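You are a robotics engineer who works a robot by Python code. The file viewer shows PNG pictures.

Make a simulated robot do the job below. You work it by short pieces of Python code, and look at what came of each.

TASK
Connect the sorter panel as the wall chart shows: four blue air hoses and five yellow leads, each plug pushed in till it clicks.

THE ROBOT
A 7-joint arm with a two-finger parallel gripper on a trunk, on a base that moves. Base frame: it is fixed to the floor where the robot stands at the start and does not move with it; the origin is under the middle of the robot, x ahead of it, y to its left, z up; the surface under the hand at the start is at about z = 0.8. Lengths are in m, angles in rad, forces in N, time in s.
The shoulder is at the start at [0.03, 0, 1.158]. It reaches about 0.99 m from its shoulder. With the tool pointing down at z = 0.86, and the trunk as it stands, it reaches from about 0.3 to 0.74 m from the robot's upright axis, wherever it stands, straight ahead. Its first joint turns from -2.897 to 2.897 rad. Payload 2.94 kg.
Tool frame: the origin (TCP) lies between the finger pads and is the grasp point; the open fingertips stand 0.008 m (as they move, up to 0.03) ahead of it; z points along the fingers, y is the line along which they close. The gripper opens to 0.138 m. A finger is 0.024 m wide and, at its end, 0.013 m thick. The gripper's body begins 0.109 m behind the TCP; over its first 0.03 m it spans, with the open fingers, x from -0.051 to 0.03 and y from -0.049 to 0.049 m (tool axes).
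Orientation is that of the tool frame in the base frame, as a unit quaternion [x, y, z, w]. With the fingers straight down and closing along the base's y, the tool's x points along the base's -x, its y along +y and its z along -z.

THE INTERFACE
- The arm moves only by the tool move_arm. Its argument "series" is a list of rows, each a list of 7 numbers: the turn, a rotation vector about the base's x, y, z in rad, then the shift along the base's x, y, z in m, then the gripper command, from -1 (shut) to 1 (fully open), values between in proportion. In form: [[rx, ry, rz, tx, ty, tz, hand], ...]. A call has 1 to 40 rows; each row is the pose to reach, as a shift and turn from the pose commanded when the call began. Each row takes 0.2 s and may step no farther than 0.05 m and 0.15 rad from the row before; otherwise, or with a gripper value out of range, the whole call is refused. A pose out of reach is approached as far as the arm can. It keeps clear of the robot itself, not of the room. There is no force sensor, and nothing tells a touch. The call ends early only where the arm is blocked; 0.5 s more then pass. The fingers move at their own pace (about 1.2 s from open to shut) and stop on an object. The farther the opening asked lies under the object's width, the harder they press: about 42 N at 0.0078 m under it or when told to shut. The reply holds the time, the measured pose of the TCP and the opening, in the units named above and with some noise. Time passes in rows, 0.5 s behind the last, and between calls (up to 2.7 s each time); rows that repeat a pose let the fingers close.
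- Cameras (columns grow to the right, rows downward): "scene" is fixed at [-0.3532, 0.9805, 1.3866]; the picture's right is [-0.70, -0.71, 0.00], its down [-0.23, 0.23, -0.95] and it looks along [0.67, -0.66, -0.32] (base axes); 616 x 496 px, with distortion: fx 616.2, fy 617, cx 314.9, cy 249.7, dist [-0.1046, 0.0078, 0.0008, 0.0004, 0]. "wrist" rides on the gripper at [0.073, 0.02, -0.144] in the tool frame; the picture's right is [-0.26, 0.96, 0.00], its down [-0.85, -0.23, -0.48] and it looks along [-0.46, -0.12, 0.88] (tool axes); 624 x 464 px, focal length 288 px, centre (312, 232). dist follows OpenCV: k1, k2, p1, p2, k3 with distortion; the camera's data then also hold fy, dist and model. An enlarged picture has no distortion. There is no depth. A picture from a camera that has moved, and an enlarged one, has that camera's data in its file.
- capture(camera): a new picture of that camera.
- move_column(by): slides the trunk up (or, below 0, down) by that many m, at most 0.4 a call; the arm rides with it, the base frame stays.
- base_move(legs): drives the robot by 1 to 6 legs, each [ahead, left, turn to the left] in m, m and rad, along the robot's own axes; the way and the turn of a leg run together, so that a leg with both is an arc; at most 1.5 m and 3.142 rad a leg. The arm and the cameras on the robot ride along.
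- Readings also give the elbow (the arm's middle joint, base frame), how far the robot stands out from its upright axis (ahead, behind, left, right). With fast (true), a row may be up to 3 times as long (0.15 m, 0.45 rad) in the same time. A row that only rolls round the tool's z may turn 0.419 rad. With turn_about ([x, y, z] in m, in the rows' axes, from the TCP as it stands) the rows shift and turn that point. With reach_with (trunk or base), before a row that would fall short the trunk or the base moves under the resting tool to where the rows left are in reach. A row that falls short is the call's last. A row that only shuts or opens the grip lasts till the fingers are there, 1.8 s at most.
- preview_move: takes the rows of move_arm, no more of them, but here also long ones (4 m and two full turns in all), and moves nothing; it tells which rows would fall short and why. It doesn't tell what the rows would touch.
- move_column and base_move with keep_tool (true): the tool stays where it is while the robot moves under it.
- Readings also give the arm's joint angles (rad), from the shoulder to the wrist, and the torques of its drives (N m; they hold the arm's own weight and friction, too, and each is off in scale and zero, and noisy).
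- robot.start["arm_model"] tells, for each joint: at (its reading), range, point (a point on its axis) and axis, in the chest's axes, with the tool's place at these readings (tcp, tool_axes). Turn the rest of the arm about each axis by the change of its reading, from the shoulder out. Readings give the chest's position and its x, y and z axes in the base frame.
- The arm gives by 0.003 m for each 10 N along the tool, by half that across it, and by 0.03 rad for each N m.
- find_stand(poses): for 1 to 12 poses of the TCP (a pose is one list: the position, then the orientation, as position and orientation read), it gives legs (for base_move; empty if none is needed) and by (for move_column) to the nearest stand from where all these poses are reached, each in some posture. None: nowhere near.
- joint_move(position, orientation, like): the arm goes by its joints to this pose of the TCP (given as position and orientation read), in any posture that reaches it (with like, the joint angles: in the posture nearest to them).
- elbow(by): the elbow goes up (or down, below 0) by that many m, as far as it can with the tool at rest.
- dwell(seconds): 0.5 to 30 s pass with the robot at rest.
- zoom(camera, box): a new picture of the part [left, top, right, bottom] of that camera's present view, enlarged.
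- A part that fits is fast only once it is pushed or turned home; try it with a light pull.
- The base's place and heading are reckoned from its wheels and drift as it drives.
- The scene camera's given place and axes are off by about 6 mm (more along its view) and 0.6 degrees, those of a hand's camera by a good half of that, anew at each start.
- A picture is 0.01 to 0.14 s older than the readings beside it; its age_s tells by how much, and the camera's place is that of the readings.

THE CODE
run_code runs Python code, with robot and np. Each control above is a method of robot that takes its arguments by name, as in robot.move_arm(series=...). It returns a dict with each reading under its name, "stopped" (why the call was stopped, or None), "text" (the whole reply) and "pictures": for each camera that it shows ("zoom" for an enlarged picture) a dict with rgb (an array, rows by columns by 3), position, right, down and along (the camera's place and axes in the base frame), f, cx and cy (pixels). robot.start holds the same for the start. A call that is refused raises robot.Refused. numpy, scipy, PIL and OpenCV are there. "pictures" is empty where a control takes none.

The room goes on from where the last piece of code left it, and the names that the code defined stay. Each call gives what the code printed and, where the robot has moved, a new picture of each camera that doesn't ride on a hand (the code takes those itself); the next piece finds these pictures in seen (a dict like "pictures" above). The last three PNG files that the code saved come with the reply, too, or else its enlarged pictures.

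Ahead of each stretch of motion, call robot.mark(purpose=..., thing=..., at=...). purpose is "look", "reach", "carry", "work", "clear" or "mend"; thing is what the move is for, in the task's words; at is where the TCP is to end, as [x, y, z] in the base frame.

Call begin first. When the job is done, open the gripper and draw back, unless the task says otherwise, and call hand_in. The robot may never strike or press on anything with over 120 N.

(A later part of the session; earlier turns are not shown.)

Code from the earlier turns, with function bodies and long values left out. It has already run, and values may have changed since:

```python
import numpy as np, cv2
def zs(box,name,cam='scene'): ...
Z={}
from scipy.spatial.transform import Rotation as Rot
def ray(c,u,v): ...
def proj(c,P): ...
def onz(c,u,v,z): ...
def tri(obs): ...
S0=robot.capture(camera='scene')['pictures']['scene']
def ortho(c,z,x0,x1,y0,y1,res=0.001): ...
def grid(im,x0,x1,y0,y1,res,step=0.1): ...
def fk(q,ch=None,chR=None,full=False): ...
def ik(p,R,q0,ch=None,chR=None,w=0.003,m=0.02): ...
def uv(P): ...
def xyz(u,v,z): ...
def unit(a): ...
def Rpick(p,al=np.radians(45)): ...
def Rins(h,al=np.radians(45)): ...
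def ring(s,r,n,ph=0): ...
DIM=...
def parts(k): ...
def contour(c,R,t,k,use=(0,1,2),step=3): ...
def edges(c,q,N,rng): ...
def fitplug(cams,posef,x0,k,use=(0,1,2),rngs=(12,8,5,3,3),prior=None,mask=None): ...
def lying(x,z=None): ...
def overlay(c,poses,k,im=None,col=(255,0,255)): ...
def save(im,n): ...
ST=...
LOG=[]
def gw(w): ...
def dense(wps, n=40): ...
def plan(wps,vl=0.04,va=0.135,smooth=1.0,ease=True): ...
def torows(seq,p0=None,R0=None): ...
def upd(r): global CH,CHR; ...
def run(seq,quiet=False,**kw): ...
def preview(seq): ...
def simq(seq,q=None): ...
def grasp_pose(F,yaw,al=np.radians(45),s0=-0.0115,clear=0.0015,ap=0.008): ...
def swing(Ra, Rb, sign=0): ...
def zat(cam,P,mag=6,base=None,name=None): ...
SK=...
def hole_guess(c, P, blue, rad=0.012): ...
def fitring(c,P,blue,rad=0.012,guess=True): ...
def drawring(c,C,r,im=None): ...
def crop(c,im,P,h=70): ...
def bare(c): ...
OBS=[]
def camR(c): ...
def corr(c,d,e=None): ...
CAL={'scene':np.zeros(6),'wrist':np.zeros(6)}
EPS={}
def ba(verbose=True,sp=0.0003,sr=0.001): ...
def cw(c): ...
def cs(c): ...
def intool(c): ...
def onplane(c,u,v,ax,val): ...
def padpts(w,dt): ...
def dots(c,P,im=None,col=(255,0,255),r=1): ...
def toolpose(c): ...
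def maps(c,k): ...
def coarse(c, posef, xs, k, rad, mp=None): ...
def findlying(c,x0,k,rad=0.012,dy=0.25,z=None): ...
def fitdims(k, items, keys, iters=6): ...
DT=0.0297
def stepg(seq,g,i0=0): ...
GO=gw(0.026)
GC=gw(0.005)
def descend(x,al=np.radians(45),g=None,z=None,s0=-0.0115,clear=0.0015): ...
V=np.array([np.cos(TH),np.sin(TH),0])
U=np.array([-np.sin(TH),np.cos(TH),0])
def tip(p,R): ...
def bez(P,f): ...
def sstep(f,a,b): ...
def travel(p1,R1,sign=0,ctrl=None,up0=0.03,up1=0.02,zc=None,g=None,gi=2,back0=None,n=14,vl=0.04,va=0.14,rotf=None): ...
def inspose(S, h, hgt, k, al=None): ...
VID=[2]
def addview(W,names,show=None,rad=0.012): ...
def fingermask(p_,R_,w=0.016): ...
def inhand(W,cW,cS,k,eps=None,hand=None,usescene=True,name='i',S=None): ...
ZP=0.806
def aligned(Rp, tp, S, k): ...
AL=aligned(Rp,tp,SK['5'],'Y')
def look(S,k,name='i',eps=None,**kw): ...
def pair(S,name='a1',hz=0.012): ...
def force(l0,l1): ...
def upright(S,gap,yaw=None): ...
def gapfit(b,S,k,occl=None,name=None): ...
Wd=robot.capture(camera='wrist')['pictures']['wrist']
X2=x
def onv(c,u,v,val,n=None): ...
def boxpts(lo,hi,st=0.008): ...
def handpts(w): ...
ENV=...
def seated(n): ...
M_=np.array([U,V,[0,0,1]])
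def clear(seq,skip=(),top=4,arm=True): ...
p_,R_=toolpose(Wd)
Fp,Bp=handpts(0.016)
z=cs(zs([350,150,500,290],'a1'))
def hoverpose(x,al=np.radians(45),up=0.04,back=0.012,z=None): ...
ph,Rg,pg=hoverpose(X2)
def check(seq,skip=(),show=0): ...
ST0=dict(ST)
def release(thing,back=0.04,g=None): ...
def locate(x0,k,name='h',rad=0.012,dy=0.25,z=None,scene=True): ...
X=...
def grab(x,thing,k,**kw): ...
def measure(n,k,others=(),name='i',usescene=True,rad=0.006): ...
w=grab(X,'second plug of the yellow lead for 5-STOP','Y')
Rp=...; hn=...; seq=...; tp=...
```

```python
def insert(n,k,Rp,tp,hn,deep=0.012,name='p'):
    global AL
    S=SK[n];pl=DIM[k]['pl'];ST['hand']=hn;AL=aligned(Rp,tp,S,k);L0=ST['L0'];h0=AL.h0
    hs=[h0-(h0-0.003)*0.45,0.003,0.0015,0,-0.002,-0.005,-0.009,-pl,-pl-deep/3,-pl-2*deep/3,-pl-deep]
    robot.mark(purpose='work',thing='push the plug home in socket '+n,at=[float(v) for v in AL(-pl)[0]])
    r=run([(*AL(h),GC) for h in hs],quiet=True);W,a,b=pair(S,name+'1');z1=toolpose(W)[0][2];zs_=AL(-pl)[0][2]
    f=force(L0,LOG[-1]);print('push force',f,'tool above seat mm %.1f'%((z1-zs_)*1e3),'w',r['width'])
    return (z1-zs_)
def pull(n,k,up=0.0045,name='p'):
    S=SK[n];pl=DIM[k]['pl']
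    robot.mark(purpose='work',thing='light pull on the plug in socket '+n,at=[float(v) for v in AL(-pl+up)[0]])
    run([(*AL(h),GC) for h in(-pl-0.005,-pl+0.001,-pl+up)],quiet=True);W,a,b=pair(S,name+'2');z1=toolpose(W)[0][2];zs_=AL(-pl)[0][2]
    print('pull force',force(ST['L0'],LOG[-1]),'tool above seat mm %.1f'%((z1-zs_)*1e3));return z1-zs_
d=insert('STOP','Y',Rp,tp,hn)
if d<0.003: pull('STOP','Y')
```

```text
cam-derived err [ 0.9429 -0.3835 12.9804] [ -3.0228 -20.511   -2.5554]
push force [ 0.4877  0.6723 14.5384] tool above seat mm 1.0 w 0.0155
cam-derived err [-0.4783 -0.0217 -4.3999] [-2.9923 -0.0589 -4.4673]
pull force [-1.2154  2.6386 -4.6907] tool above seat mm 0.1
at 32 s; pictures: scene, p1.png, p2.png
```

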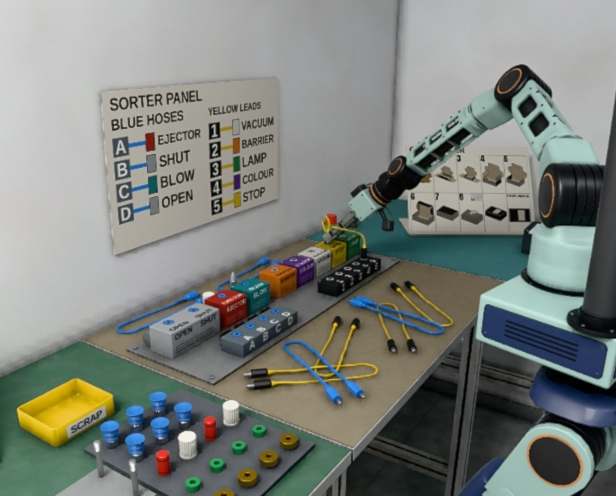

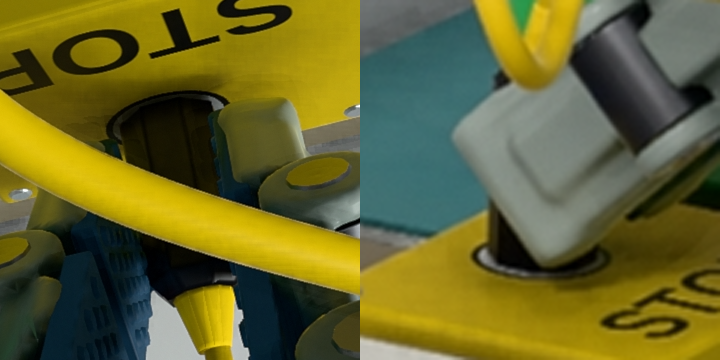

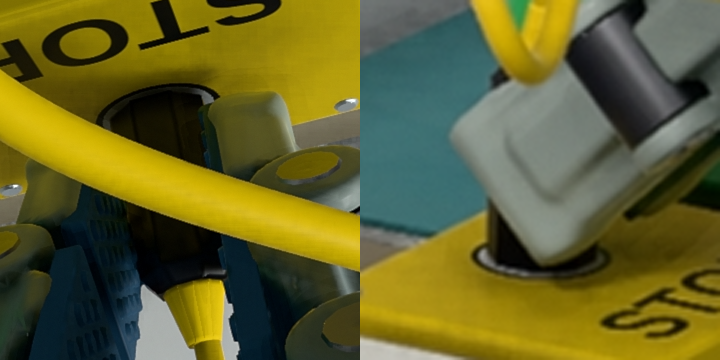

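```python
seated('STOP')
release('plug seated in the STOP socket')
def scenefind(x0,k,rad=0.012,dy=0.25,z=None):
    z=ZP if z is None else z
    c=cs(zat('scene',np.r_[x0[:2],z],6,S0));x,e,sc=findlying(c,x0,k,rad,dy,z);print('scene',x,uv(np.r_[x[:2],z])[:2],'%.2f %.2f'%(e,sc));ST['cs']=c;return x
Xa=scenefind([0.516,-0.207,-0.5],'Y');Xb=scenefind([0.533,-0.17,-0.5],'Y')
W=robot.capture(camera='wrist')['pictures']['wrist'];save(W['rgb'],'w');zs([270,170,490,350],'a1');
```

```text
scene [ 0.5086 -0.2053 -0.4467] [-0.3175  0.4472] 0.54 1.29
scene [ 0.5259 -0.1691 -0.4516] [-0.2864  0.4724] 0.47 1.20
at 33 s; pictures: scene, w.png, a1.png
```

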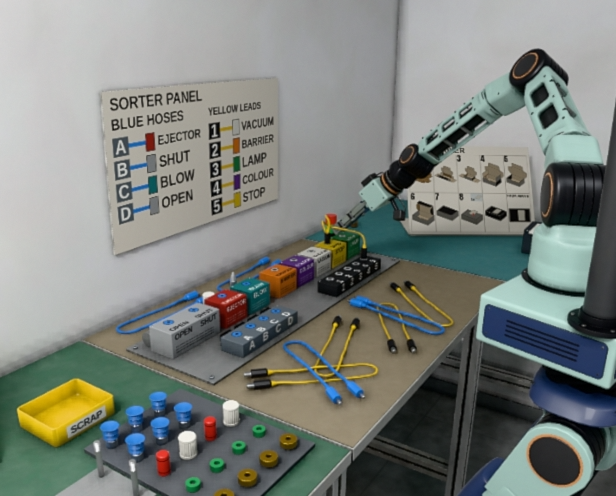

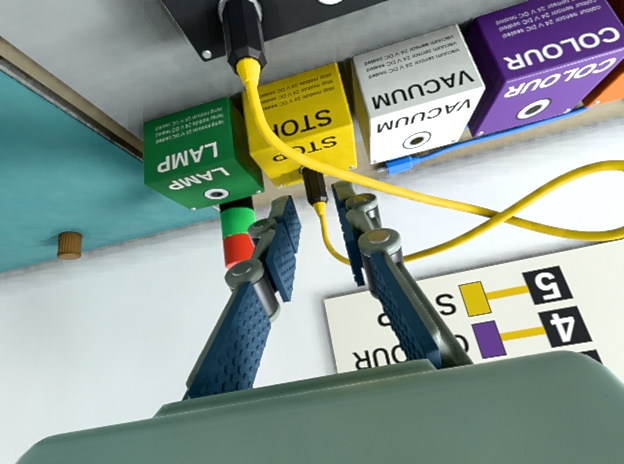

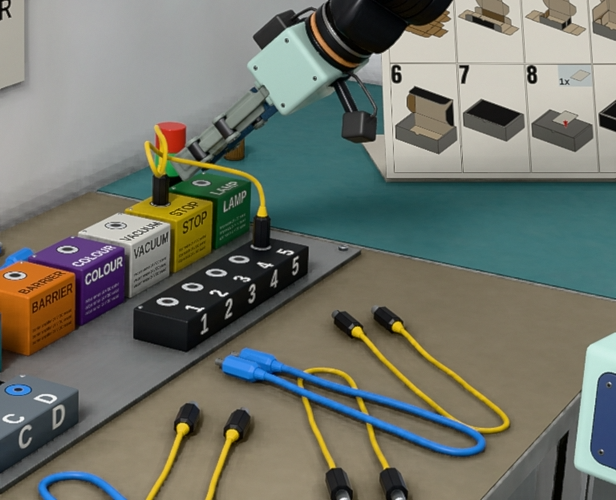

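```python
zc=cs(zs([270,170,490,350],'a1'));print('crossing',uv(tri([(zc,157,152),(cw(W),503,215)])[0]))
def goto_hover(x,thing,sign,ctrl=None,al=np.radians(45),zc=None,g=None,go=True,up0=0,z=None,show=0,**kw):
    ph,Rg,pg=hoverpose(x,al,z=z,**kw)
    seq=travel(ph,Rg,sign,up0=up0,up1=0.0,zc=zc,ctrl=ctrl,g=g);print('roll %.2f'%swing(ST['R'],Rg,sign).tw)
    ok=check(seq,show=show)
    if ok and go:
        robot.mark(purpose='reach',thing=thing,at=[float(v) for v in pg]);run(seq)
    return ok
print(uv(tip(ST['p'],ST['R'])))
ctrl=[xyz(-0.345,0.60,0.99),xyz(-0.32,0.48,1.03),xyz(-0.28,0.45,0.92)]
for sg in(1,-1): goto_hover(Xb,'',sg,ctrl,go=False,show=4)
```

```text
crossing [-0.2493  0.6491  0.9421]
[-0.343   0.6699  0.9041]
roll 3.64
29 rows; max ik err mm 0.01 max dq 0.12 end q [ 1.38  1.52  1.2   2.45  0.51 -1.36  1.75]
[[ 0.9348  0.9902  0.7236  1.6325 -0.0287  0.0776 -0.8014  0.0027]
 [ 0.9873  0.7948  0.7097  1.8269  0.2714  0.0197 -0.4868  0.0055]
 [ 1.0918  0.6577  0.7776  2.012   0.5527 -0.0613 -0.2031  0.0053]
 [ 1.2694  0.6336  0.962   2.1815  0.7617 -0.2215  0.096   0.0121]
 [ 1.4263  0.771   1.1665  2.3263  0.819  -0.4983  0.4864  0.0142]
 [ 1.4567  1.0179  1.2472  2.4285  0.7535 -0.8382  0.9503  0.0136]
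 [ 1.4146  1.3034  1.2297  2.4661  0.6225 -1.1621  1.4215  0.0117]
 [ 1.3827  1.5208  1.2021  2.448   0.5057 -1.3605  1.7468  0.0028]]
clear: finger-plugSTOP 27.1@0, finger-table 41.5@28, finger-rearY 42.0@0, finger-plug5 53.9@1
every row is in reach
roll -2.65
22 rows; max ik err mm 0.04 max dq 0.16 end q [-0.08  0.73 -0.31  2.45  0.08 -0.76 -2.85]
[[ 0.9396  0.9838  0.7278  1.6399 -0.091   0.0777 -0.8684  0.0028]
 [ 1.0135  0.7303  0.7165  1.8976 -0.2946 -0.0022 -1.0732  0.0049]
 [ 0.9663  0.5027  0.5864  2.1348 -0.4732 -0.1333 -1.2996  0.0136]
 [ 0.6011  0.3881  0.1832  2.3325 -0.3677 -0.3338 -1.7952  0.0351]
 [ 0.2257  0.4909 -0.1337  2.4506 -0.1145 -0.5694 -2.4078  0.0182]
 [-0.0552  0.7111 -0.3024  2.4518  0.0641 -0.75   -2.8175  0.007 ]]
clear: finger-plugSTOP 29.8@0, finger-table 41.5@21, finger-rearY 43.5@0, finger-plug5 56.3@0
every row is in reach
at 33 s; pictures: scene, a1.png
```

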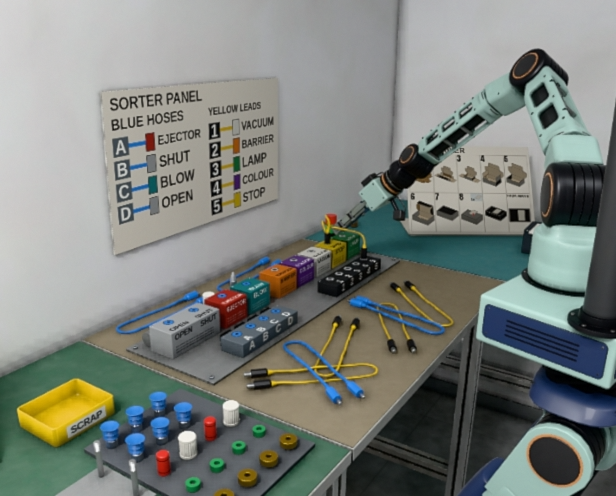

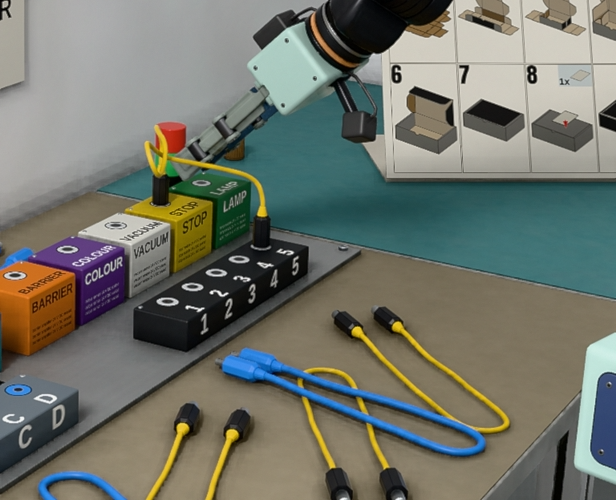

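```python
if goto_hover(Xb,'first plug of the yellow lead for 4-COLOUR',-1,ctrl): X=locate(Xb,'Y')
```

```text
roll -2.65
22 rows; max ik err mm 0.04 max dq 0.16 end q [-0.08  0.73 -0.31  2.45  0.08 -0.76 -2.85]
clear: finger-plugSTOP 29.8@0, finger-table 41.5@21, finger-rearY 43.5@0, finger-plug5 56.3@0
every row is in reach
t 38.1 pos [ 0.4872 -0.1501  0.8694] err mm [ 1.3271 -0.4343  0.4136] rot mrad [ 4.918  -2.6339  6.4592] w 0.0256 
 q [-0.197  0.766 -0.44   2.443 -0.002 -0.756 -2.705] tq [-0.21, -11.07, -3.09, -3.11, 0.35, -0.87, 0.0] chest [-0.      0.      1.1591]
cam-derived err [ 0.054   1.804  -1.1126] [ 1.7263 -4.5429  4.6647]
wrist [ 0.5271 -0.1706 -0.4501] 0.26 1.67
scene [ 0.5257 -0.169  -0.4519] 0.59 1.25
at 38 s; pictures: scene, h.png
```

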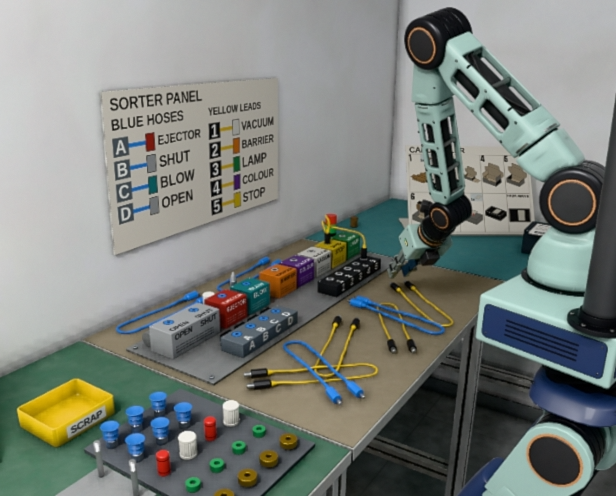

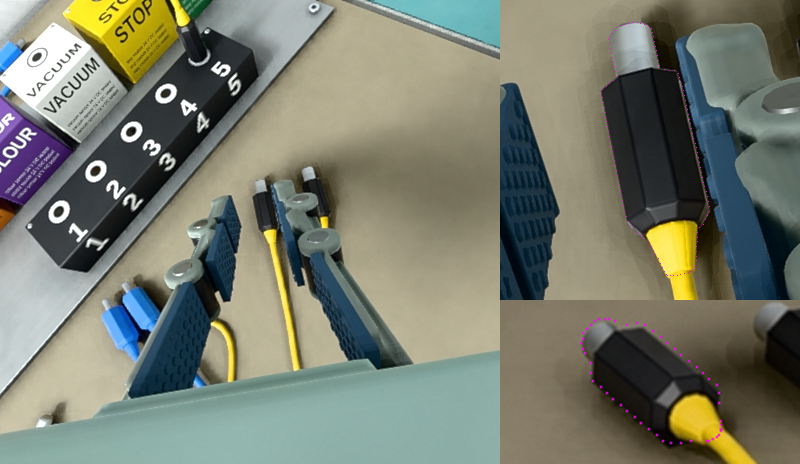

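```python
addview(ST['W'],['1','2','3','4']);Z['hb']=zat('wrist',np.array([0.517,-0.028,ZP]),6,ST['W']);ba(False)
def carry(n,k,thing,sign=0,ctrl=None,h=None,others=(),go=True,hgt=None,show=0,**kw):
    p1,R1=inspose(SK[n],V if h is None else h,DIM[k]['pl']+0.008 if hgt is None else hgt,k)
    seq=travel(p1,R1,sign,ctrl=ctrl,vl=0.035,**kw);print('roll %.2f'%swing(ST['R'],R1,sign).tw)
    if check(seq,show=show) and go:
        robot.mark(purpose='carry',thing=thing,at=[float(v) for v in p1]);run(seq)
        return measure(n,k,others)
w=grab(X,'first plug of the yellow lead for 4-COLOUR','Y')
if 0.0145<w<0.0175: MS=carry('4','Y','first plug of the yellow lead to socket 4',+1,others=['2','3'])
import os;os.remove('g.png')
```

```text
1 [ 0.6136 -1.2076] 0.0097 0.03 0.93 True
2 [ 0.6129 -1.0785] 0.0097 0.04 0.93 True
3 [ 0.6249 -0.9808] 0.0097 0.03 0.93 True
4 [ 0.6293 -0.8952] 0.0097 0.03 0.93 True
clear: finger-table 1.5@2, finger-plate 52.7@2, finger-black 63.7@2
grip width 0.0156 cam-derived err [-0.635  -1.7728 -0.9479]
roll 2.65
23 rows; max ik err mm 0.02 max dq 0.13 end q [ 1.08  0.99  0.76  1.92 -0.21 -0.11 -0.78]
clear: finger-plug5 13.7@22, finger-table 15.1@0, finger-black 25.1@22, finger-plate 56.7@22
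every row is in reach
t 45.3 pos [ 0.622  -0.1672  0.8888] err mm [ 0.411  -1.3693  0.5776] rot mrad [ 0.7377 -2.0832  0.6934] w 0.0159 
 q [ 1.066  0.981  0.74   1.92  -0.311 -0.117 -0.668] tq [0.59, -13.71, 6.02, -5.49, -0.03, -0.76, 0.05] chest [0.0002 0.     1.1595]
cam-derived err [-0.9621 -0.143  -0.9171] [0.052  0.59   0.6154]
4 [ 1.1479 -1.4117] 0.0098 0.04 0.88 True
2 [ 0.9651 -0.717 ] 0.0097 0.03 0.91 True
3 [ 1.0599 -1.0746] 0.0097 0.03 0.91 True
eps [ 0.1642  0.9522 -0.376   0.3485  0.4002  0.6903] S [ 0.6436 -0.1608  0.8352]
in-hand change: wrist only [  -0.455    -0.1183   -0.2472 -191.8203   -8.3267]  both [   0.8472    0.3221   -2.7765 -205.5263  -14.3417] res 0.00
tip-socket (u,v,z) mm [ 0.4331 -2.8927  6.0459] tilt (u,v) mrad [  14.5792 -204.9462]
at 45 s; pictures: scene, w.png, i.png
```

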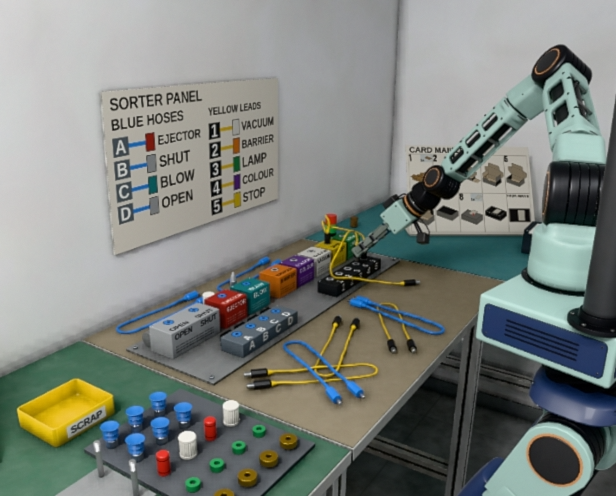

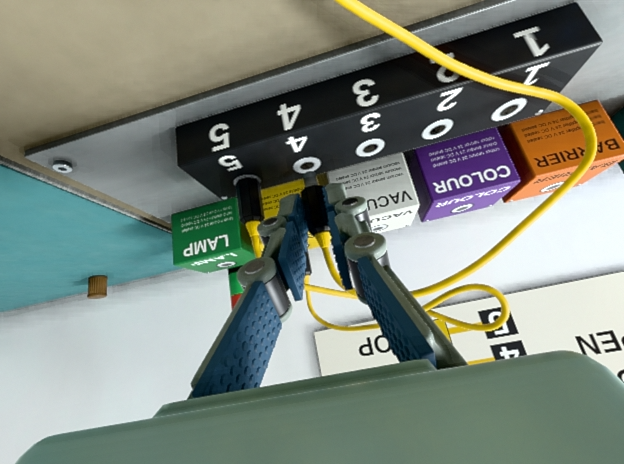

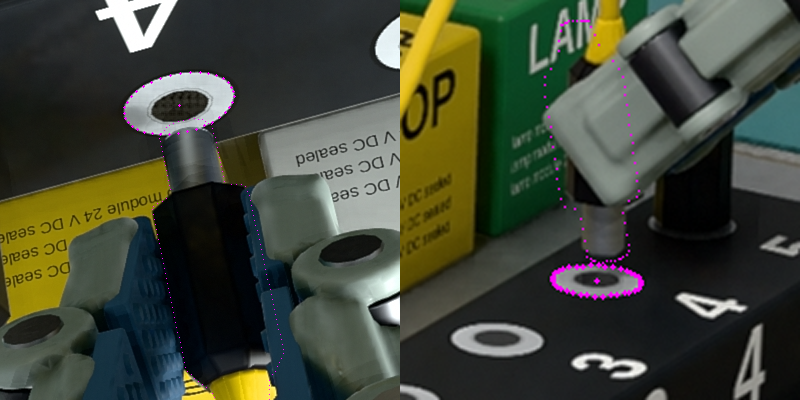

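```python
_ba=ba
def ba(verbose=True,sp=0.0008,sr=0.002): return _ba(verbose,sp,sr)
def inhand(W,cW,cS,k,eps=None,hand=None,usescene=True,name='i',S=None,pitch0=0.0,rngp=0.06):
    hand=hand or ST['hand'];p_,R_=toolpose(W);e=np.zeros(6) if eps is None else eps
    c1=corr(cW,CAL['wrist'],e);c2=cs(cS)
    Re=Rot.from_rotvec(e[3:]).as_matrix();cp=W['position']+camR(W)@CAL['wrist'][:3]
    p_=cp+e[:3]+Re@(p_-cp);R_=Re@R_
    Rh,th=hand;piv=np.array([-0.018,0,0])
    def hf(x):
        R=Rh@Rot.from_rotvec([0,x[3],x[4]]).as_matrix();return R,th+Rh@(x[:3]+piv)-R@piv
    def pf(x):
        R,t=hf(x);return R_@R,p_+R_@t
    oc=fingermask(p_,R_);cur=[np.zeros(5)]
    def mask(c,M,q):
        R,t=pf(cur[0]);return oc(c,M@R.T+t)
    x0=np.array([0,0,0,pitch0,0.])
    x=x0.copy();best=None
    for ds in np.arange(-0.003,0.0031,0.0005):
      for dyy in np.arange(-0.0015,0.0016,0.0005):
        y=x0+[ds,dyy,0,0,0];R,t=pf(y);M,N,I=contour(c1,R,t,k,step=5);q=proj(c1,M@R.T+t);ee,w=edges(c1,q,N,3)
        sc=(w*oc(c1,M@R.T+t)*np.exp(-0.125*((ee-q)**2).sum(1))).sum()
        if best is None or sc>best[0]: best=(sc,y)
    x,er=fitplug([c1],pf,best[1],k,rngs=(5,4,3),prior=lambda x:(x-x0)/np.array([0.002,0.001,0.0001,0.001,0.02]),mask=mask);cur[0]=x;xw=x.copy()
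    if usescene:
        R,t=pf(x);d=R.T@unit(t-c1['position']);best=None
        for pt in np.arange(-rngp,rngp+1e-3,0.02):
          for dd in np.arange(-0.004,0.0041,0.0004):
            y=x+np.r_[d*dd,pt,0];R,t=pf(y);M,N,I=contour(c2,R,t,k,step=2);q=proj(c2,M@R.T+t);ee,w=edges(c2,q,N,2)
            sc=(w*oc(c2,M@R.T+t)*np.exp(-0.7*((ee-q)**2).sum(1))).sum()*np.exp(-0.02*(pt/0.04)**2-0.02*(dd/0.002)**2)
            if best is None or sc>best[0]: best=(sc,y)
        cur[0]=y0=best[1]
        # the scene picture is small: give it more weight by using it three times
        x,er=fitplug([c1,c2,c2,c2],pf,y0,k,rngs=(3,2,2),prior=lambda x:(x-y0)/np.array([0.001,0.001,0.0003,0.004,0.02]),mask=mask)
    R,t=pf(x);T=t+DIM[k]['pl']*R[:,0]
    print('in-hand change: wrist only',xw*1e3,' both',x*1e3)
    i1=overlay(c1,[(R,t)],k);i2=cv2.resize(crop(c2,c2['rgb'],t,67),None,fx=3,fy=3,interpolation=cv2.INTER_CUBIC)[:400,:400].copy()
    u0,v0=np.round(proj(c2,t));c3=dict(c2);c3.update(f=c2['f']*3,cx=(c2['cx']-u0+67)*3+1,cy=(c2['cy']-v0+67)*3+1,rgb=i2);i2=overlay(c3,[(R,t)],k)
    if S is not None:
        print('tip-socket (u,v,z) mm',uv(T-S)*1e3,'tilt (u,v) mrad',uv(R[:,0])[:2]*1e3)
        i1=drawring(c1,S,0.0096,i1);i2=drawring(c3,S,0.0096,i2)
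    save(np.concatenate([crop(c1,i1,t,200),i2],1),name)
    return R,t,hf(x)
s=ba();W,cW,cS,_=ST['last']
MS=inhand(W,cW,cS,'Y',EPS[VID[0]],S=SK['4'])
```

```text
cost 8.179153959648259 n 158
scene [ -1.0678   1.1858   3.0614  -0.2558   4.7366 -14.7642] sd [3.8106 3.797  5.6626 2.4411 2.35   2.9074]
wrist [-0.8905  2.1181  1.9632  5.5569 -8.1602  2.6161] sd [0.6338 1.0283 1.6252 2.0883 1.741  1.4829]
z [0.8346 0.8596] [0.0016 0.0016]
 view 1 [-0.0231  0.0371 -0.1516  0.3574  0.2605 -0.1277]
 view 2 [ 0.0913 -0.1317  0.0358 -0.488  -0.5487  1.0316]
 view 3 [ 0.6068 -0.2651  0.5173  0.6955 -0.7288 -0.8755]
 view 4 [-0.3708 -0.8111 -0.3553  0.0876  0.7704 -0.3525]
 view 5 [-0.6684  0.234   0.491   0.402   0.1341  0.4598]
 view 6 [ 0.3276  0.9905 -0.4959  0.4788  0.3066  0.3868]
max res (0.6731871876597022, 1, '1')
in-hand change: wrist only [ 0.0933 -0.017   0.0236 -0.2672  9.653 ]  both [ -0.496   -0.201    0.7442 -29.5454  10.0314]
tip-socket (u,v,z) mm [ 0.2856 -1.4769  7.2797] tilt (u,v) mrad [ -9.336  -30.2796]
at 45 s; pictures: i.png
```

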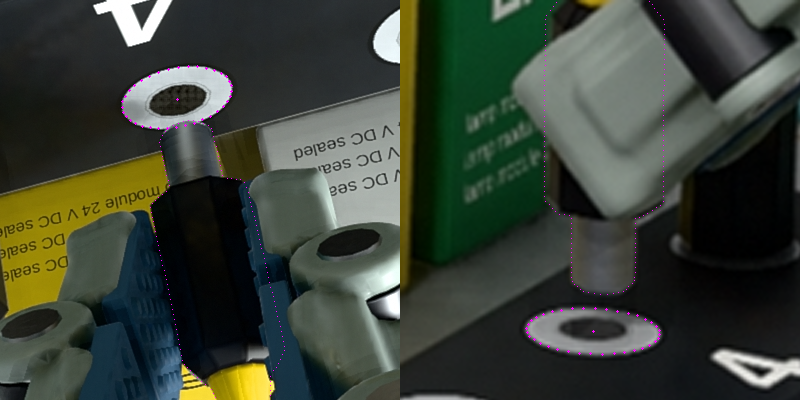

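```python
def seat(n,k,MS,**kw):
    d=insert(n,k,*MS,**kw)
    if d<0.003:
        d2=pull(n,k);os.remove('p1.png');return d2
    return None
d=seat('4','Y',MS)
zs([300,200,500,360],'a1');
```

```text
cam-derived err [-0.3134  0.2761 10.9987] [ -3.8237 -22.5147   0.6149]
push force [-0.42   -0.0281 15.5535] tool above seat mm -1.0 w 0.0159
cam-derived err [-0.7917  1.0624 -4.3435] [-3.133   2.8833 -1.3689]
pull force [-1.2937  3.3833 -6.9021] tool above seat mm 0.2
at 49 s; pictures: scene, p2.png, a1.png
```

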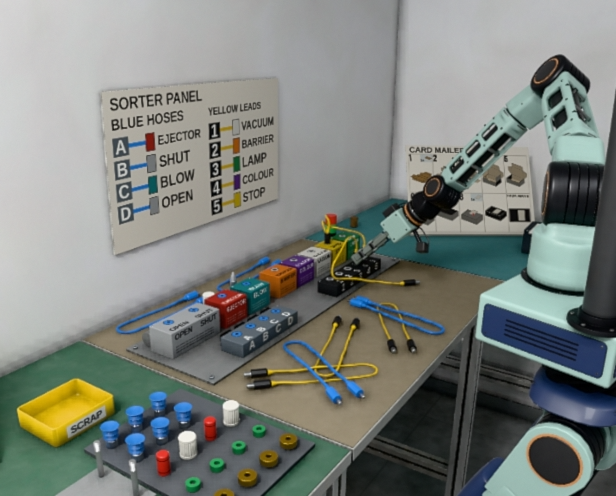

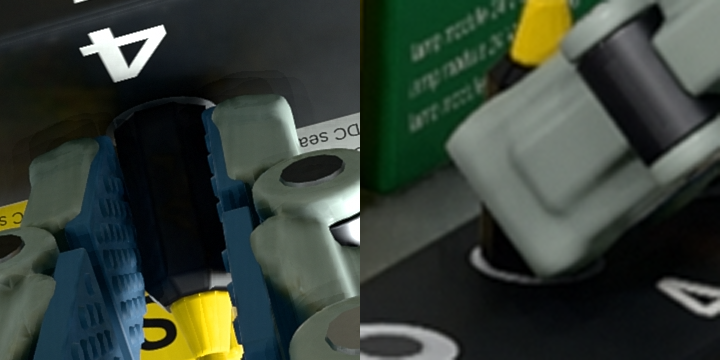

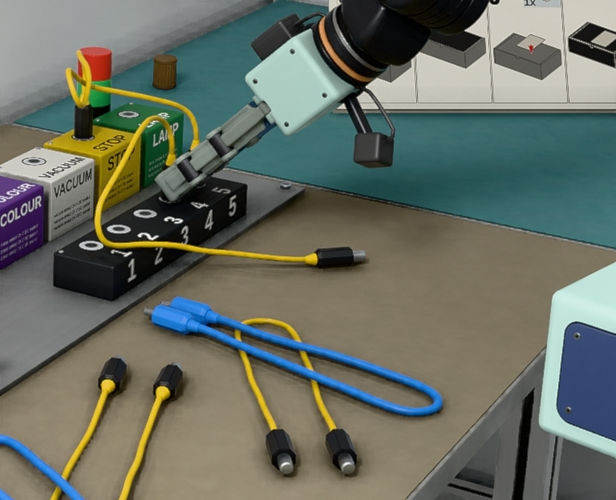

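```python
seated('4')
def guess(pin,cone,z=None,c=None):
    z=ZP if z is None else z;c=cs(S0) if c is None else c
    P1=onz(c,*pin,z);P2=onz(c,*cone,z);d=unit(P1-P2);F=P1-0.013*d
    return np.r_[F[:2],np.arctan2(d[1],d[0])]
release('plug seated in socket 4')
X2=scenefind(guess((418,283),(401,284)),'Y',0.015,0.35)
if goto_hover(X2,'second plug of the yellow lead for 4-COLOUR',0,zc=0.94): X=locate(X2,'Y')
```

```text
scene [ 0.5015 -0.2266 -2.1154] [-0.3367  0.4354] 0.54 1.48
roll -1.08
15 rows; max ik err mm 0.03 max dq 0.19 end q [-0.    1.08 -0.07  1.32 -0.64  1.25 -0.7 ]
clear: finger-plug4 23.6@0, finger-plug5 26.3@0, finger-table 41.5@14, finger-black 42.3@0
every row is in reach
t 53.6 pos [ 0.5263 -0.1896  0.8693] err mm [ 1.7175 -1.069   0.3136] rot mrad [0.8135 2.5215 0.7997] w 0.0254 
 q [-0.079  1.091 -0.194  1.319 -0.538  1.213 -0.761] tq [-0.04, -16.79, -2.83, -7.42, -0.67, 0.72, 0.1] chest [ 0.0007 -0.0008  1.1582]
cam-derived err [-0.0103 -0.4354  0.1993] [1.2173 1.8842 2.8815]
wrist [ 0.5002 -0.2263 -2.1013] 0.62 1.70
scene [ 0.5016 -0.2268 -2.1144] 0.61 1.50
at 54 s; pictures: scene, h.png
```

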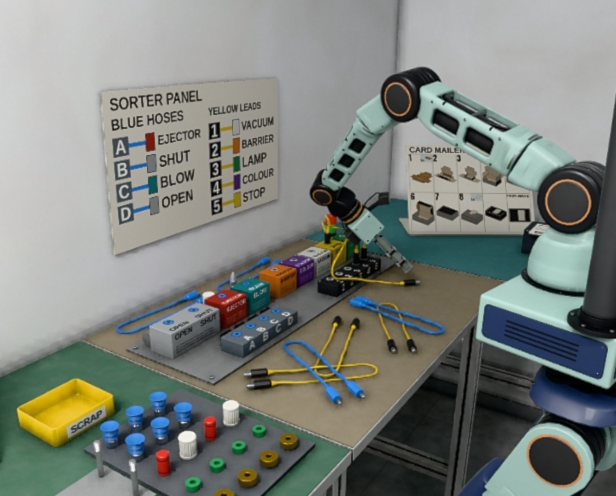

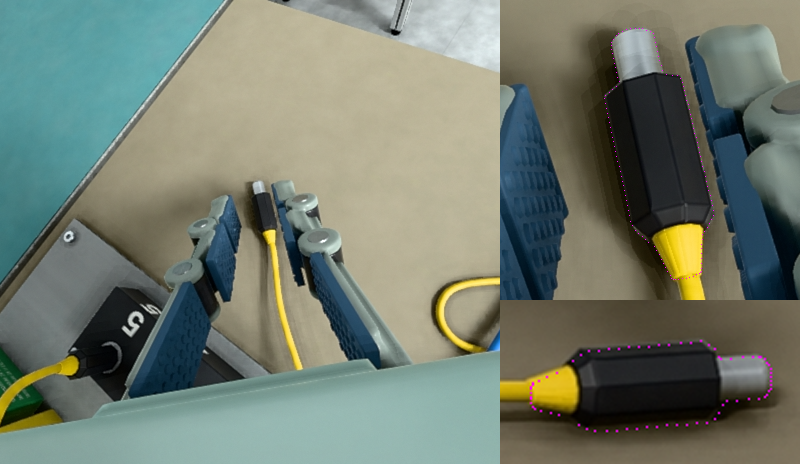

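```python
def measure(n,k,others=(),name='i',usescene=True,rad=0.006,**kw):
    S=SK[n];W,cW,cS=look(S,k);save(W['rgb'],'w');ST['L0']=LOG[-1]
    n0=len(OBS);addview(W,[n]+list(others),rad=rad)
    if len(OBS)>n0: ba(False);e=EPS[VID[0]];print('eps',e*1e3)
    else: e=None
    ST['last']=(W,cW,cS,e)
    return inhand(W,cW,cS,k,e,S=SK[n],usescene=usescene,name=name,rngp=0.12,**kw)
w=grab(X,'second plug of the yellow lead for 4-COLOUR','Y');os.remove('g.png')
if 0.0145<w<0.0175: MS=carry('COLOUR','Y','second plug of the yellow lead to the COLOUR socket',0,ctrl=[xyz(-0.31,0.45,1.02),xyz(-0.21,0.60,1.12),xyz(-0.18,0.72,1.0)],others=['VACUUM','BARRIER'])
```

```text
clear: finger-table 1.5@2, body-plug4 31.8@2, finger-black 40.8@2
grip width 0.0155 cam-derived err [ 0.1081 -0.9848 -1.1505]
roll 1.09
18 rows; max ik err mm 0.03 max dq 0.18 end q [ 0.49  0.85  0.47  1.82 -0.1  -0.18 -0.43]
clear: finger-table 18.0@0, finger-rearY 24.9@17, body-plug4 41.5@0, finger-black 51.6@0
every row is in reach
t 59.7 pos [ 0.6999 -0.018   0.9141] err mm [ 0.171  -0.8936  1.0616] rot mrad [ 1.1925  0.6014 -1.2677] w 0.0155 
 q [ 0.51   0.853  0.497  1.82  -0.019 -0.178 -0.517] tq [-0.04, -14.99, 3.34, -8.71, -0.12, -0.86, 0.03] chest [ 0.0006 -0.0007  1.1582]
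cam-derived err [1.9552 0.5422 1.0027] [ 0.1333  0.3655 -0.5717]
COLOUR [2.1713 1.4353] 0.0096 0.03 0.69 True
VACUUM [2.4446 0.6327] 0.0096 0.04 0.53 True
BARRIER [1.9186 2.1215] 0.0096 0.04 0.93 True
eps [-0.177  -0.645  -0.6115  0.092   0.8945 -0.457 ]
in-hand change: wrist only [-0.3839  0.1265 -0.0065  0.023  12.1226]  both [-0.753  -0.0017  0.8404  2.6518 13.5914]
tip-socket (u,v,z) mm [ 0.5803 -1.0787  8.8992] tilt (u,v) mrad [-13.0822   1.4646]
at 60 s; pictures: scene, w.png, i.png
```

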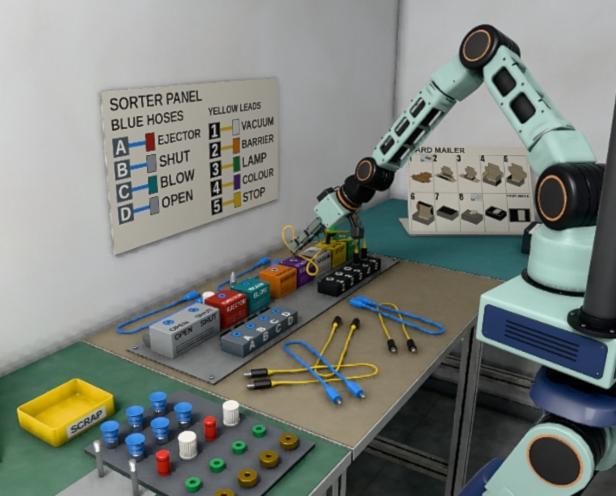

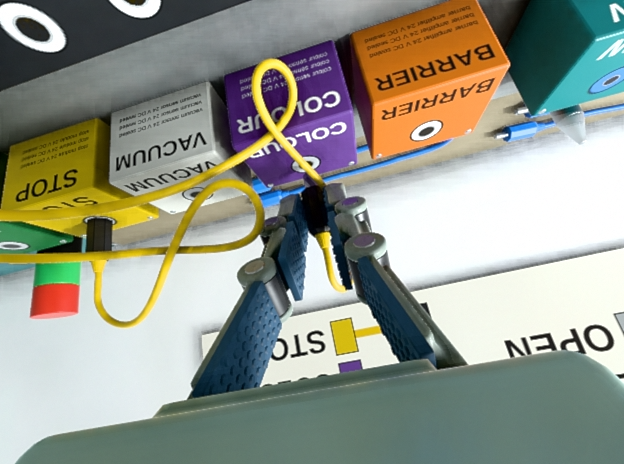

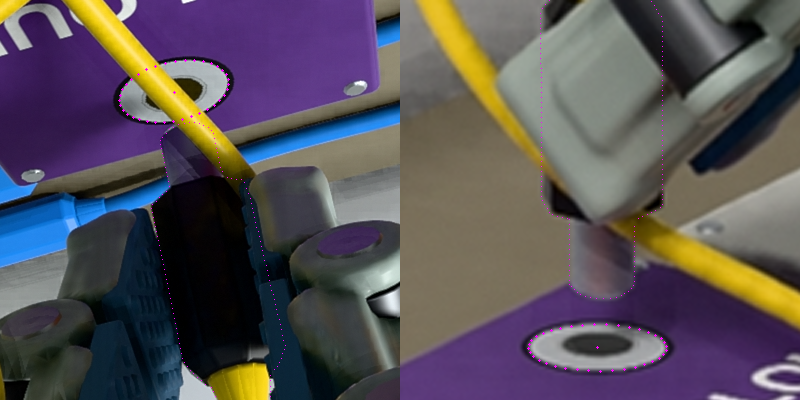

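```python
Z['m1']=zat('scene',SK['COLOUR']+[0,0,0.03],6,S0,'a1');Z['m2']=zs([200,40,440,310],'a2','wrist')
```

```text
at 60 s; pictures: a1.png, a2.png
```

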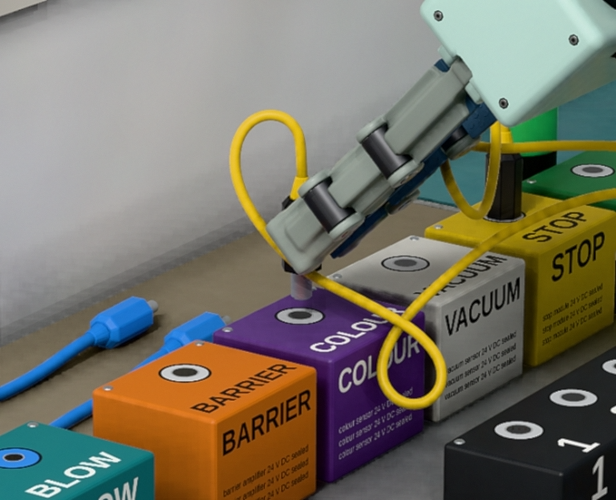

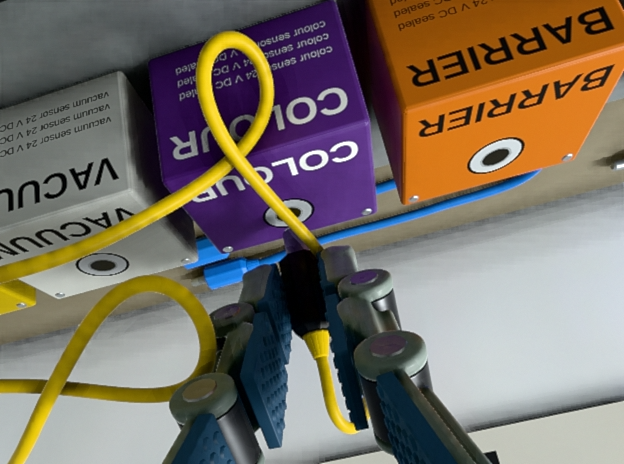

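```python
PH,RH=ST['p'].copy(),ST['R'].copy();ST['hand']=MS[2]
R1=RH@Rot.from_euler('z',-1.25).as_matrix();p1=PH+[0,0,0.04]-0.015*V
seq=plan([(PH+[0,0,0.025],RH@Rot.from_euler('z',-0.3).as_matrix(),GC),(p1,R1,GC)],va=0.14)
if check(seq):
    robot.mark(purpose='mend',thing='free the yellow lead from under the fingertip',at=[float(v) for v in p1]);run(seq)
    W=robot.capture(camera='wrist')['pictures']['wrist'];save(W['rgb'],'w');zat('scene',SK['COLOUR']+[0,0,0.05],5,S0,'a1')
```

```text
11 rows; max ik err mm 0.00 max dq 0.06 end q [ 0.42  0.7   0.36  1.89 -0.6  -0.17 -1.09]
clear: finger-rearY 29.2@0, finger-plate 85.9@0, finger-black 88.9@0, finger-table 89.9@0
every row is in reach
t 62.4 pos [ 0.6858 -0.0209  0.9541] err mm [ 0.6626 -0.3173  1.0616] rot mrad [ 0.7325 -4.0952  0.9865] w 0.0155 
 q [ 0.417  0.702  0.353  1.885 -0.609 -0.171 -1.073] tq [-0.38, -14.45, 1.94, -8.82, 0.07, -1.06, -0.02] chest [ 0.0006 -0.0007  1.1582]
at 62 s; pictures: scene, w.png, a1.png
```

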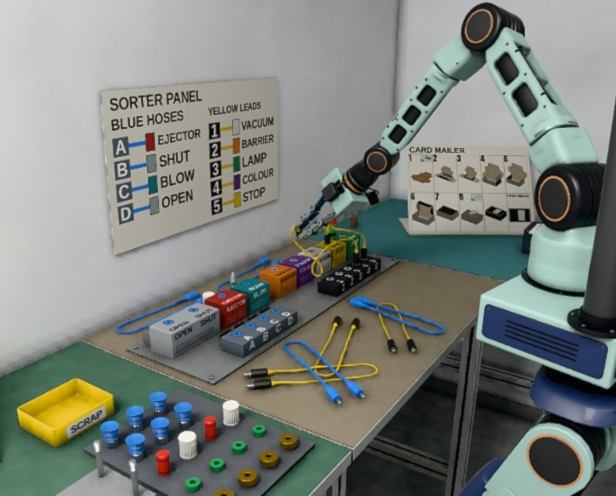

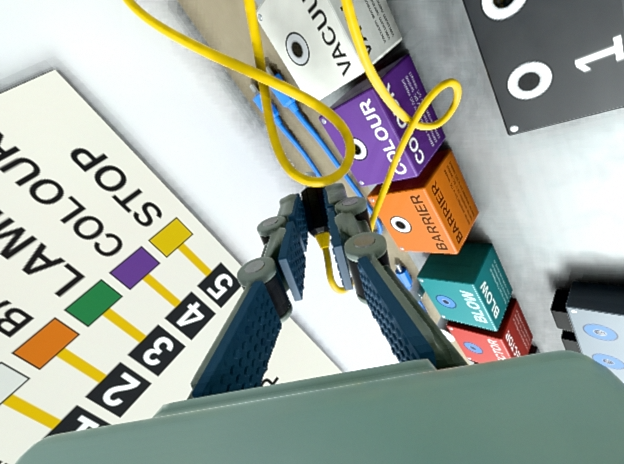

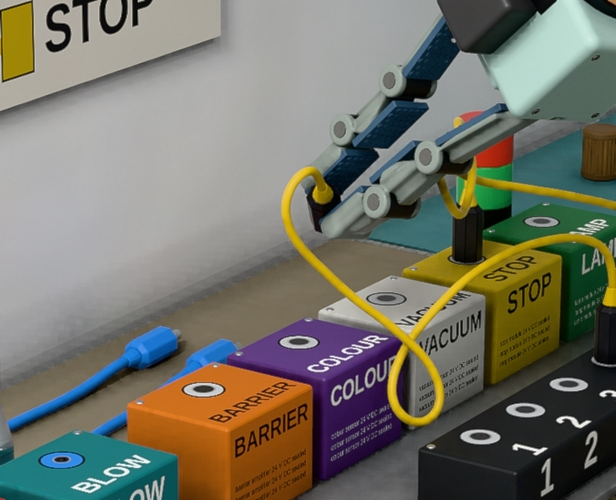

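```python
hdir=Rot.from_euler('z',np.radians(20)).apply(V)
p2,R2=inspose(SK['COLOUR'],hdir,0.0129+0.006,'Y');sw=swing(ST['R'],R2,0);T2=tip(p2,R2);T0=tip(ST['p'],ST['R'])
wps=[]
for f,T in [(0.2,T2+xyz(-0.008,-0.025,0.022)),(0.6,T2+xyz(-0.02,-0.025,0.01)),(1,T2+xyz(-0.012,-0.01,0.002)),(1,T2)]:
    R=sw(f);wps.append((T-DT*R[:,2],R,GC))
seq=plan(wps,vl=0.02,va=0.14,smooth=0.7)
if check(seq):
    robot.mark(purpose='mend',thing='bring the yellow plug back over the COLOUR socket',at=[float(v) for v in p2]);run(seq)
    MS=measure('COLOUR','Y',['BARRIER']);zat('scene',SK['COLOUR']+[0,0,0.03],6,S0,'a1')
```

```text
11 rows; max ik err mm 0.02 max dq 0.10 end q [ 0.84  1.1   0.87  1.64 -0.38  0.18 -0.73]
clear: finger-rearY 21.9@10, finger-black 67.8@5, finger-plate 78.6@10, finger-table 82.6@10
every row is in reach
t 65.1 pos [ 0.7049 -0.0235  0.9116] err mm [0.8136 0.1997 1.1592] rot mrad [ 1.0595 -7.2179 -0.9176] w 0.0155 
 q [ 0.843  1.107  0.88   1.644 -0.417  0.175 -0.7  ] tq [-0.4, -14.99, 7.11, -6.55, 0.19, -0.7, 0.08] chest [ 0.0006 -0.0008  1.1582]
cam-derived err [-0.2209 -0.0323  0.865 ] [-0.6161 -6.6638 -1.4135]
COLOUR [ 1.9913 -0.1227] 0.0097 0.04 0.60 True
BARRIER [1.6276 0.5338] 0.0096 0.03 0.92 True
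eps [-0.2311  0.5445 -0.7229  0.5452  0.9387 -0.0532]
in-hand change: wrist only [  2.8313   0.2957   0.0207  -0.0887 -16.9371]  both [  2.4704   0.2721  -0.1844  -8.1655 -16.1391]
tip-socket (u,v,z) mm [ 0.7535 -0.3387  3.8286] tilt (u,v) mrad [10.9906 -7.6236]
at 65 s; pictures: scene, w.png, i.png, a1.png
```

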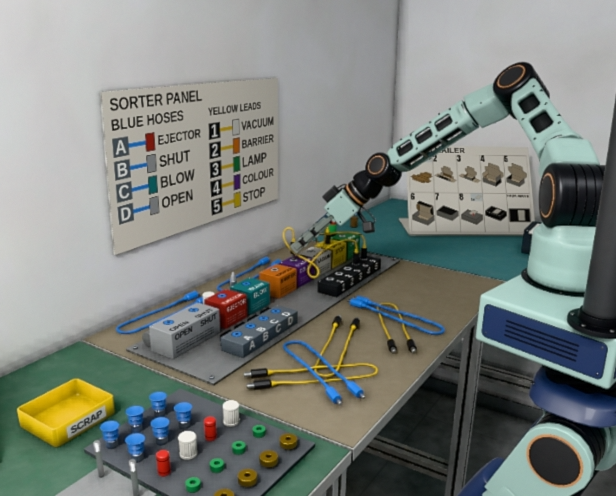

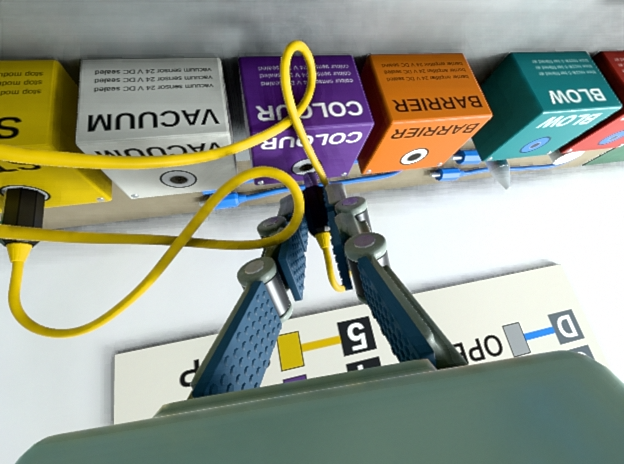

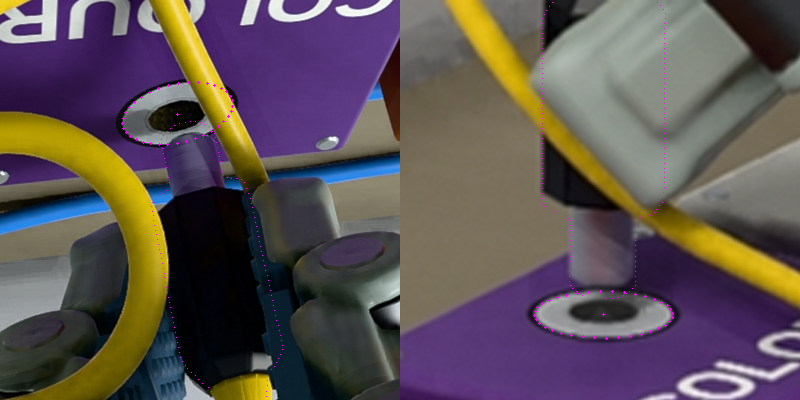

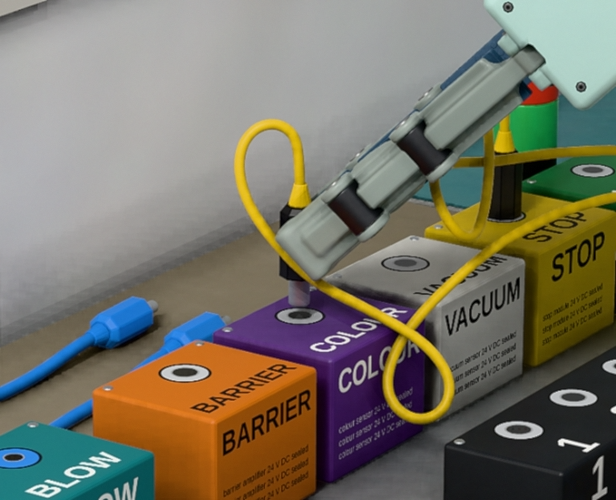

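```python
d=insert('COLOUR','Y',*MS)
zat('scene',SK['COLOUR']+[0,0,0.03],6,S0,'a1');
```

```text
cam-derived err [ 0.2887 -1.2428 11.2696] [ 7.6518 -9.0044 -1.6889]
push force [ 0.1636 -2.5136 15.6985] tool above seat mm -0.7 w 0.0155
at 67 s; pictures: scene, p1.png, a1.png
```

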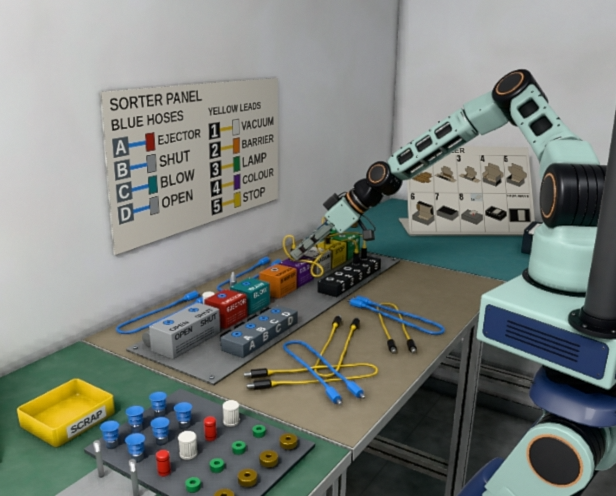

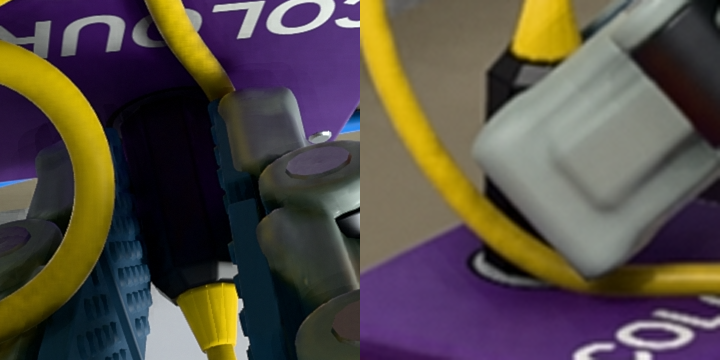

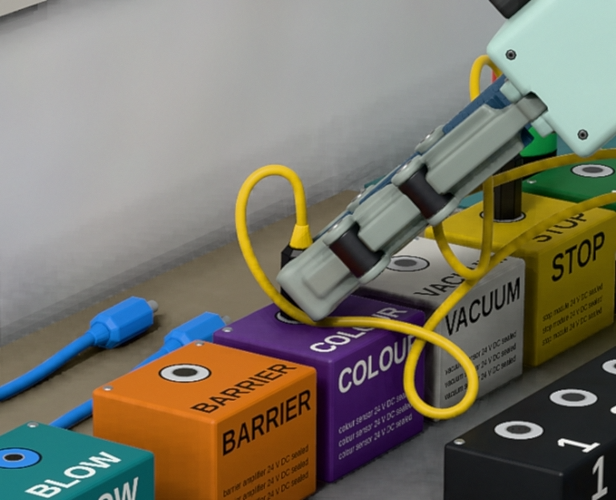

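```python
d=pull('COLOUR','Y',up=0.0055)
x,im=gapfit(zat('scene',SK['COLOUR']+[0,0,0.02],6,S0),SK['COLOUR'],'Y',fingermask(*toolpose(robot.capture(camera='wrist')['pictures']['wrist'])));print('gap',x*1e3)
save(Z['hb']['rgb'],'a1')
```

```text
cam-derived err [ 0.0165 -0.351  -4.8675] [-4.5383  6.8187 -2.0417]
pull force [ 0.8598 -1.2595 -7.4059] tool above seat mm 0.6
gap [ 2.1964  2.5033 16.9375]
at 68 s; pictures: scene, p2.png, a1.png
```

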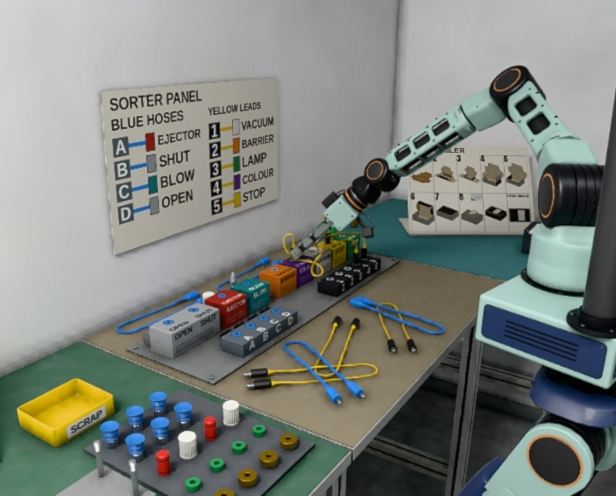

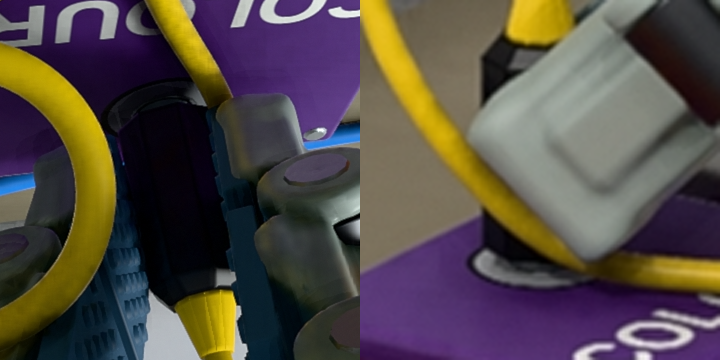

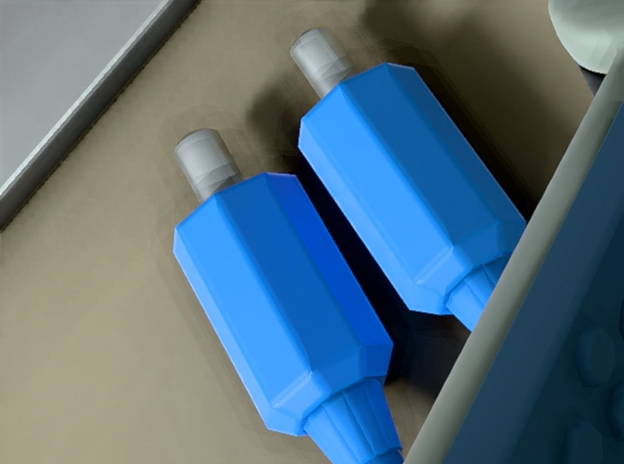

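```python
pl=DIM['Y']['pl'];L0=ST['L0'];S=SK['COLOUR']
p,R=AL(-pl+0.006);p=p+0.003*hdir
robot.mark(purpose='mend',thing='regrip the yellow plug higher in the COLOUR socket',at=[float(v) for v in p])
g20=gw(0.0202)
run([(ST['p'],ST['R'],g20),(p,R,g20),(p,R,g20)],quiet=True);run([(p,R,GC)])
W,a,b=pair(S,'p1')
x,im=gapfit(zat('scene',S+[0,0,0.02],6,S0),S,'Y',fingermask(*toolpose(W)));print('gap',x*1e3)
```

```text
t 70.2 pos [ 0.7064 -0.0224  0.9007] err mm [-0.3673  0.0092  1.0263] rot mrad [ 3.0156  1.1962 -2.659 ] w 0.0161 
 q [ 0.829  1.126  0.866  1.632 -0.422  0.162 -0.705] tq [0.28, -14.26, 6.59, -6.17, 0.04, -0.69, -0.02] chest [0.0001 0.001  1.1575]
cam-derived err [ 2.2382 -0.8465  0.7172] [3.9509 3.1816 0.5963]
gap [1. 0. 0.]
at 70 s; pictures: scene, p1.png
```

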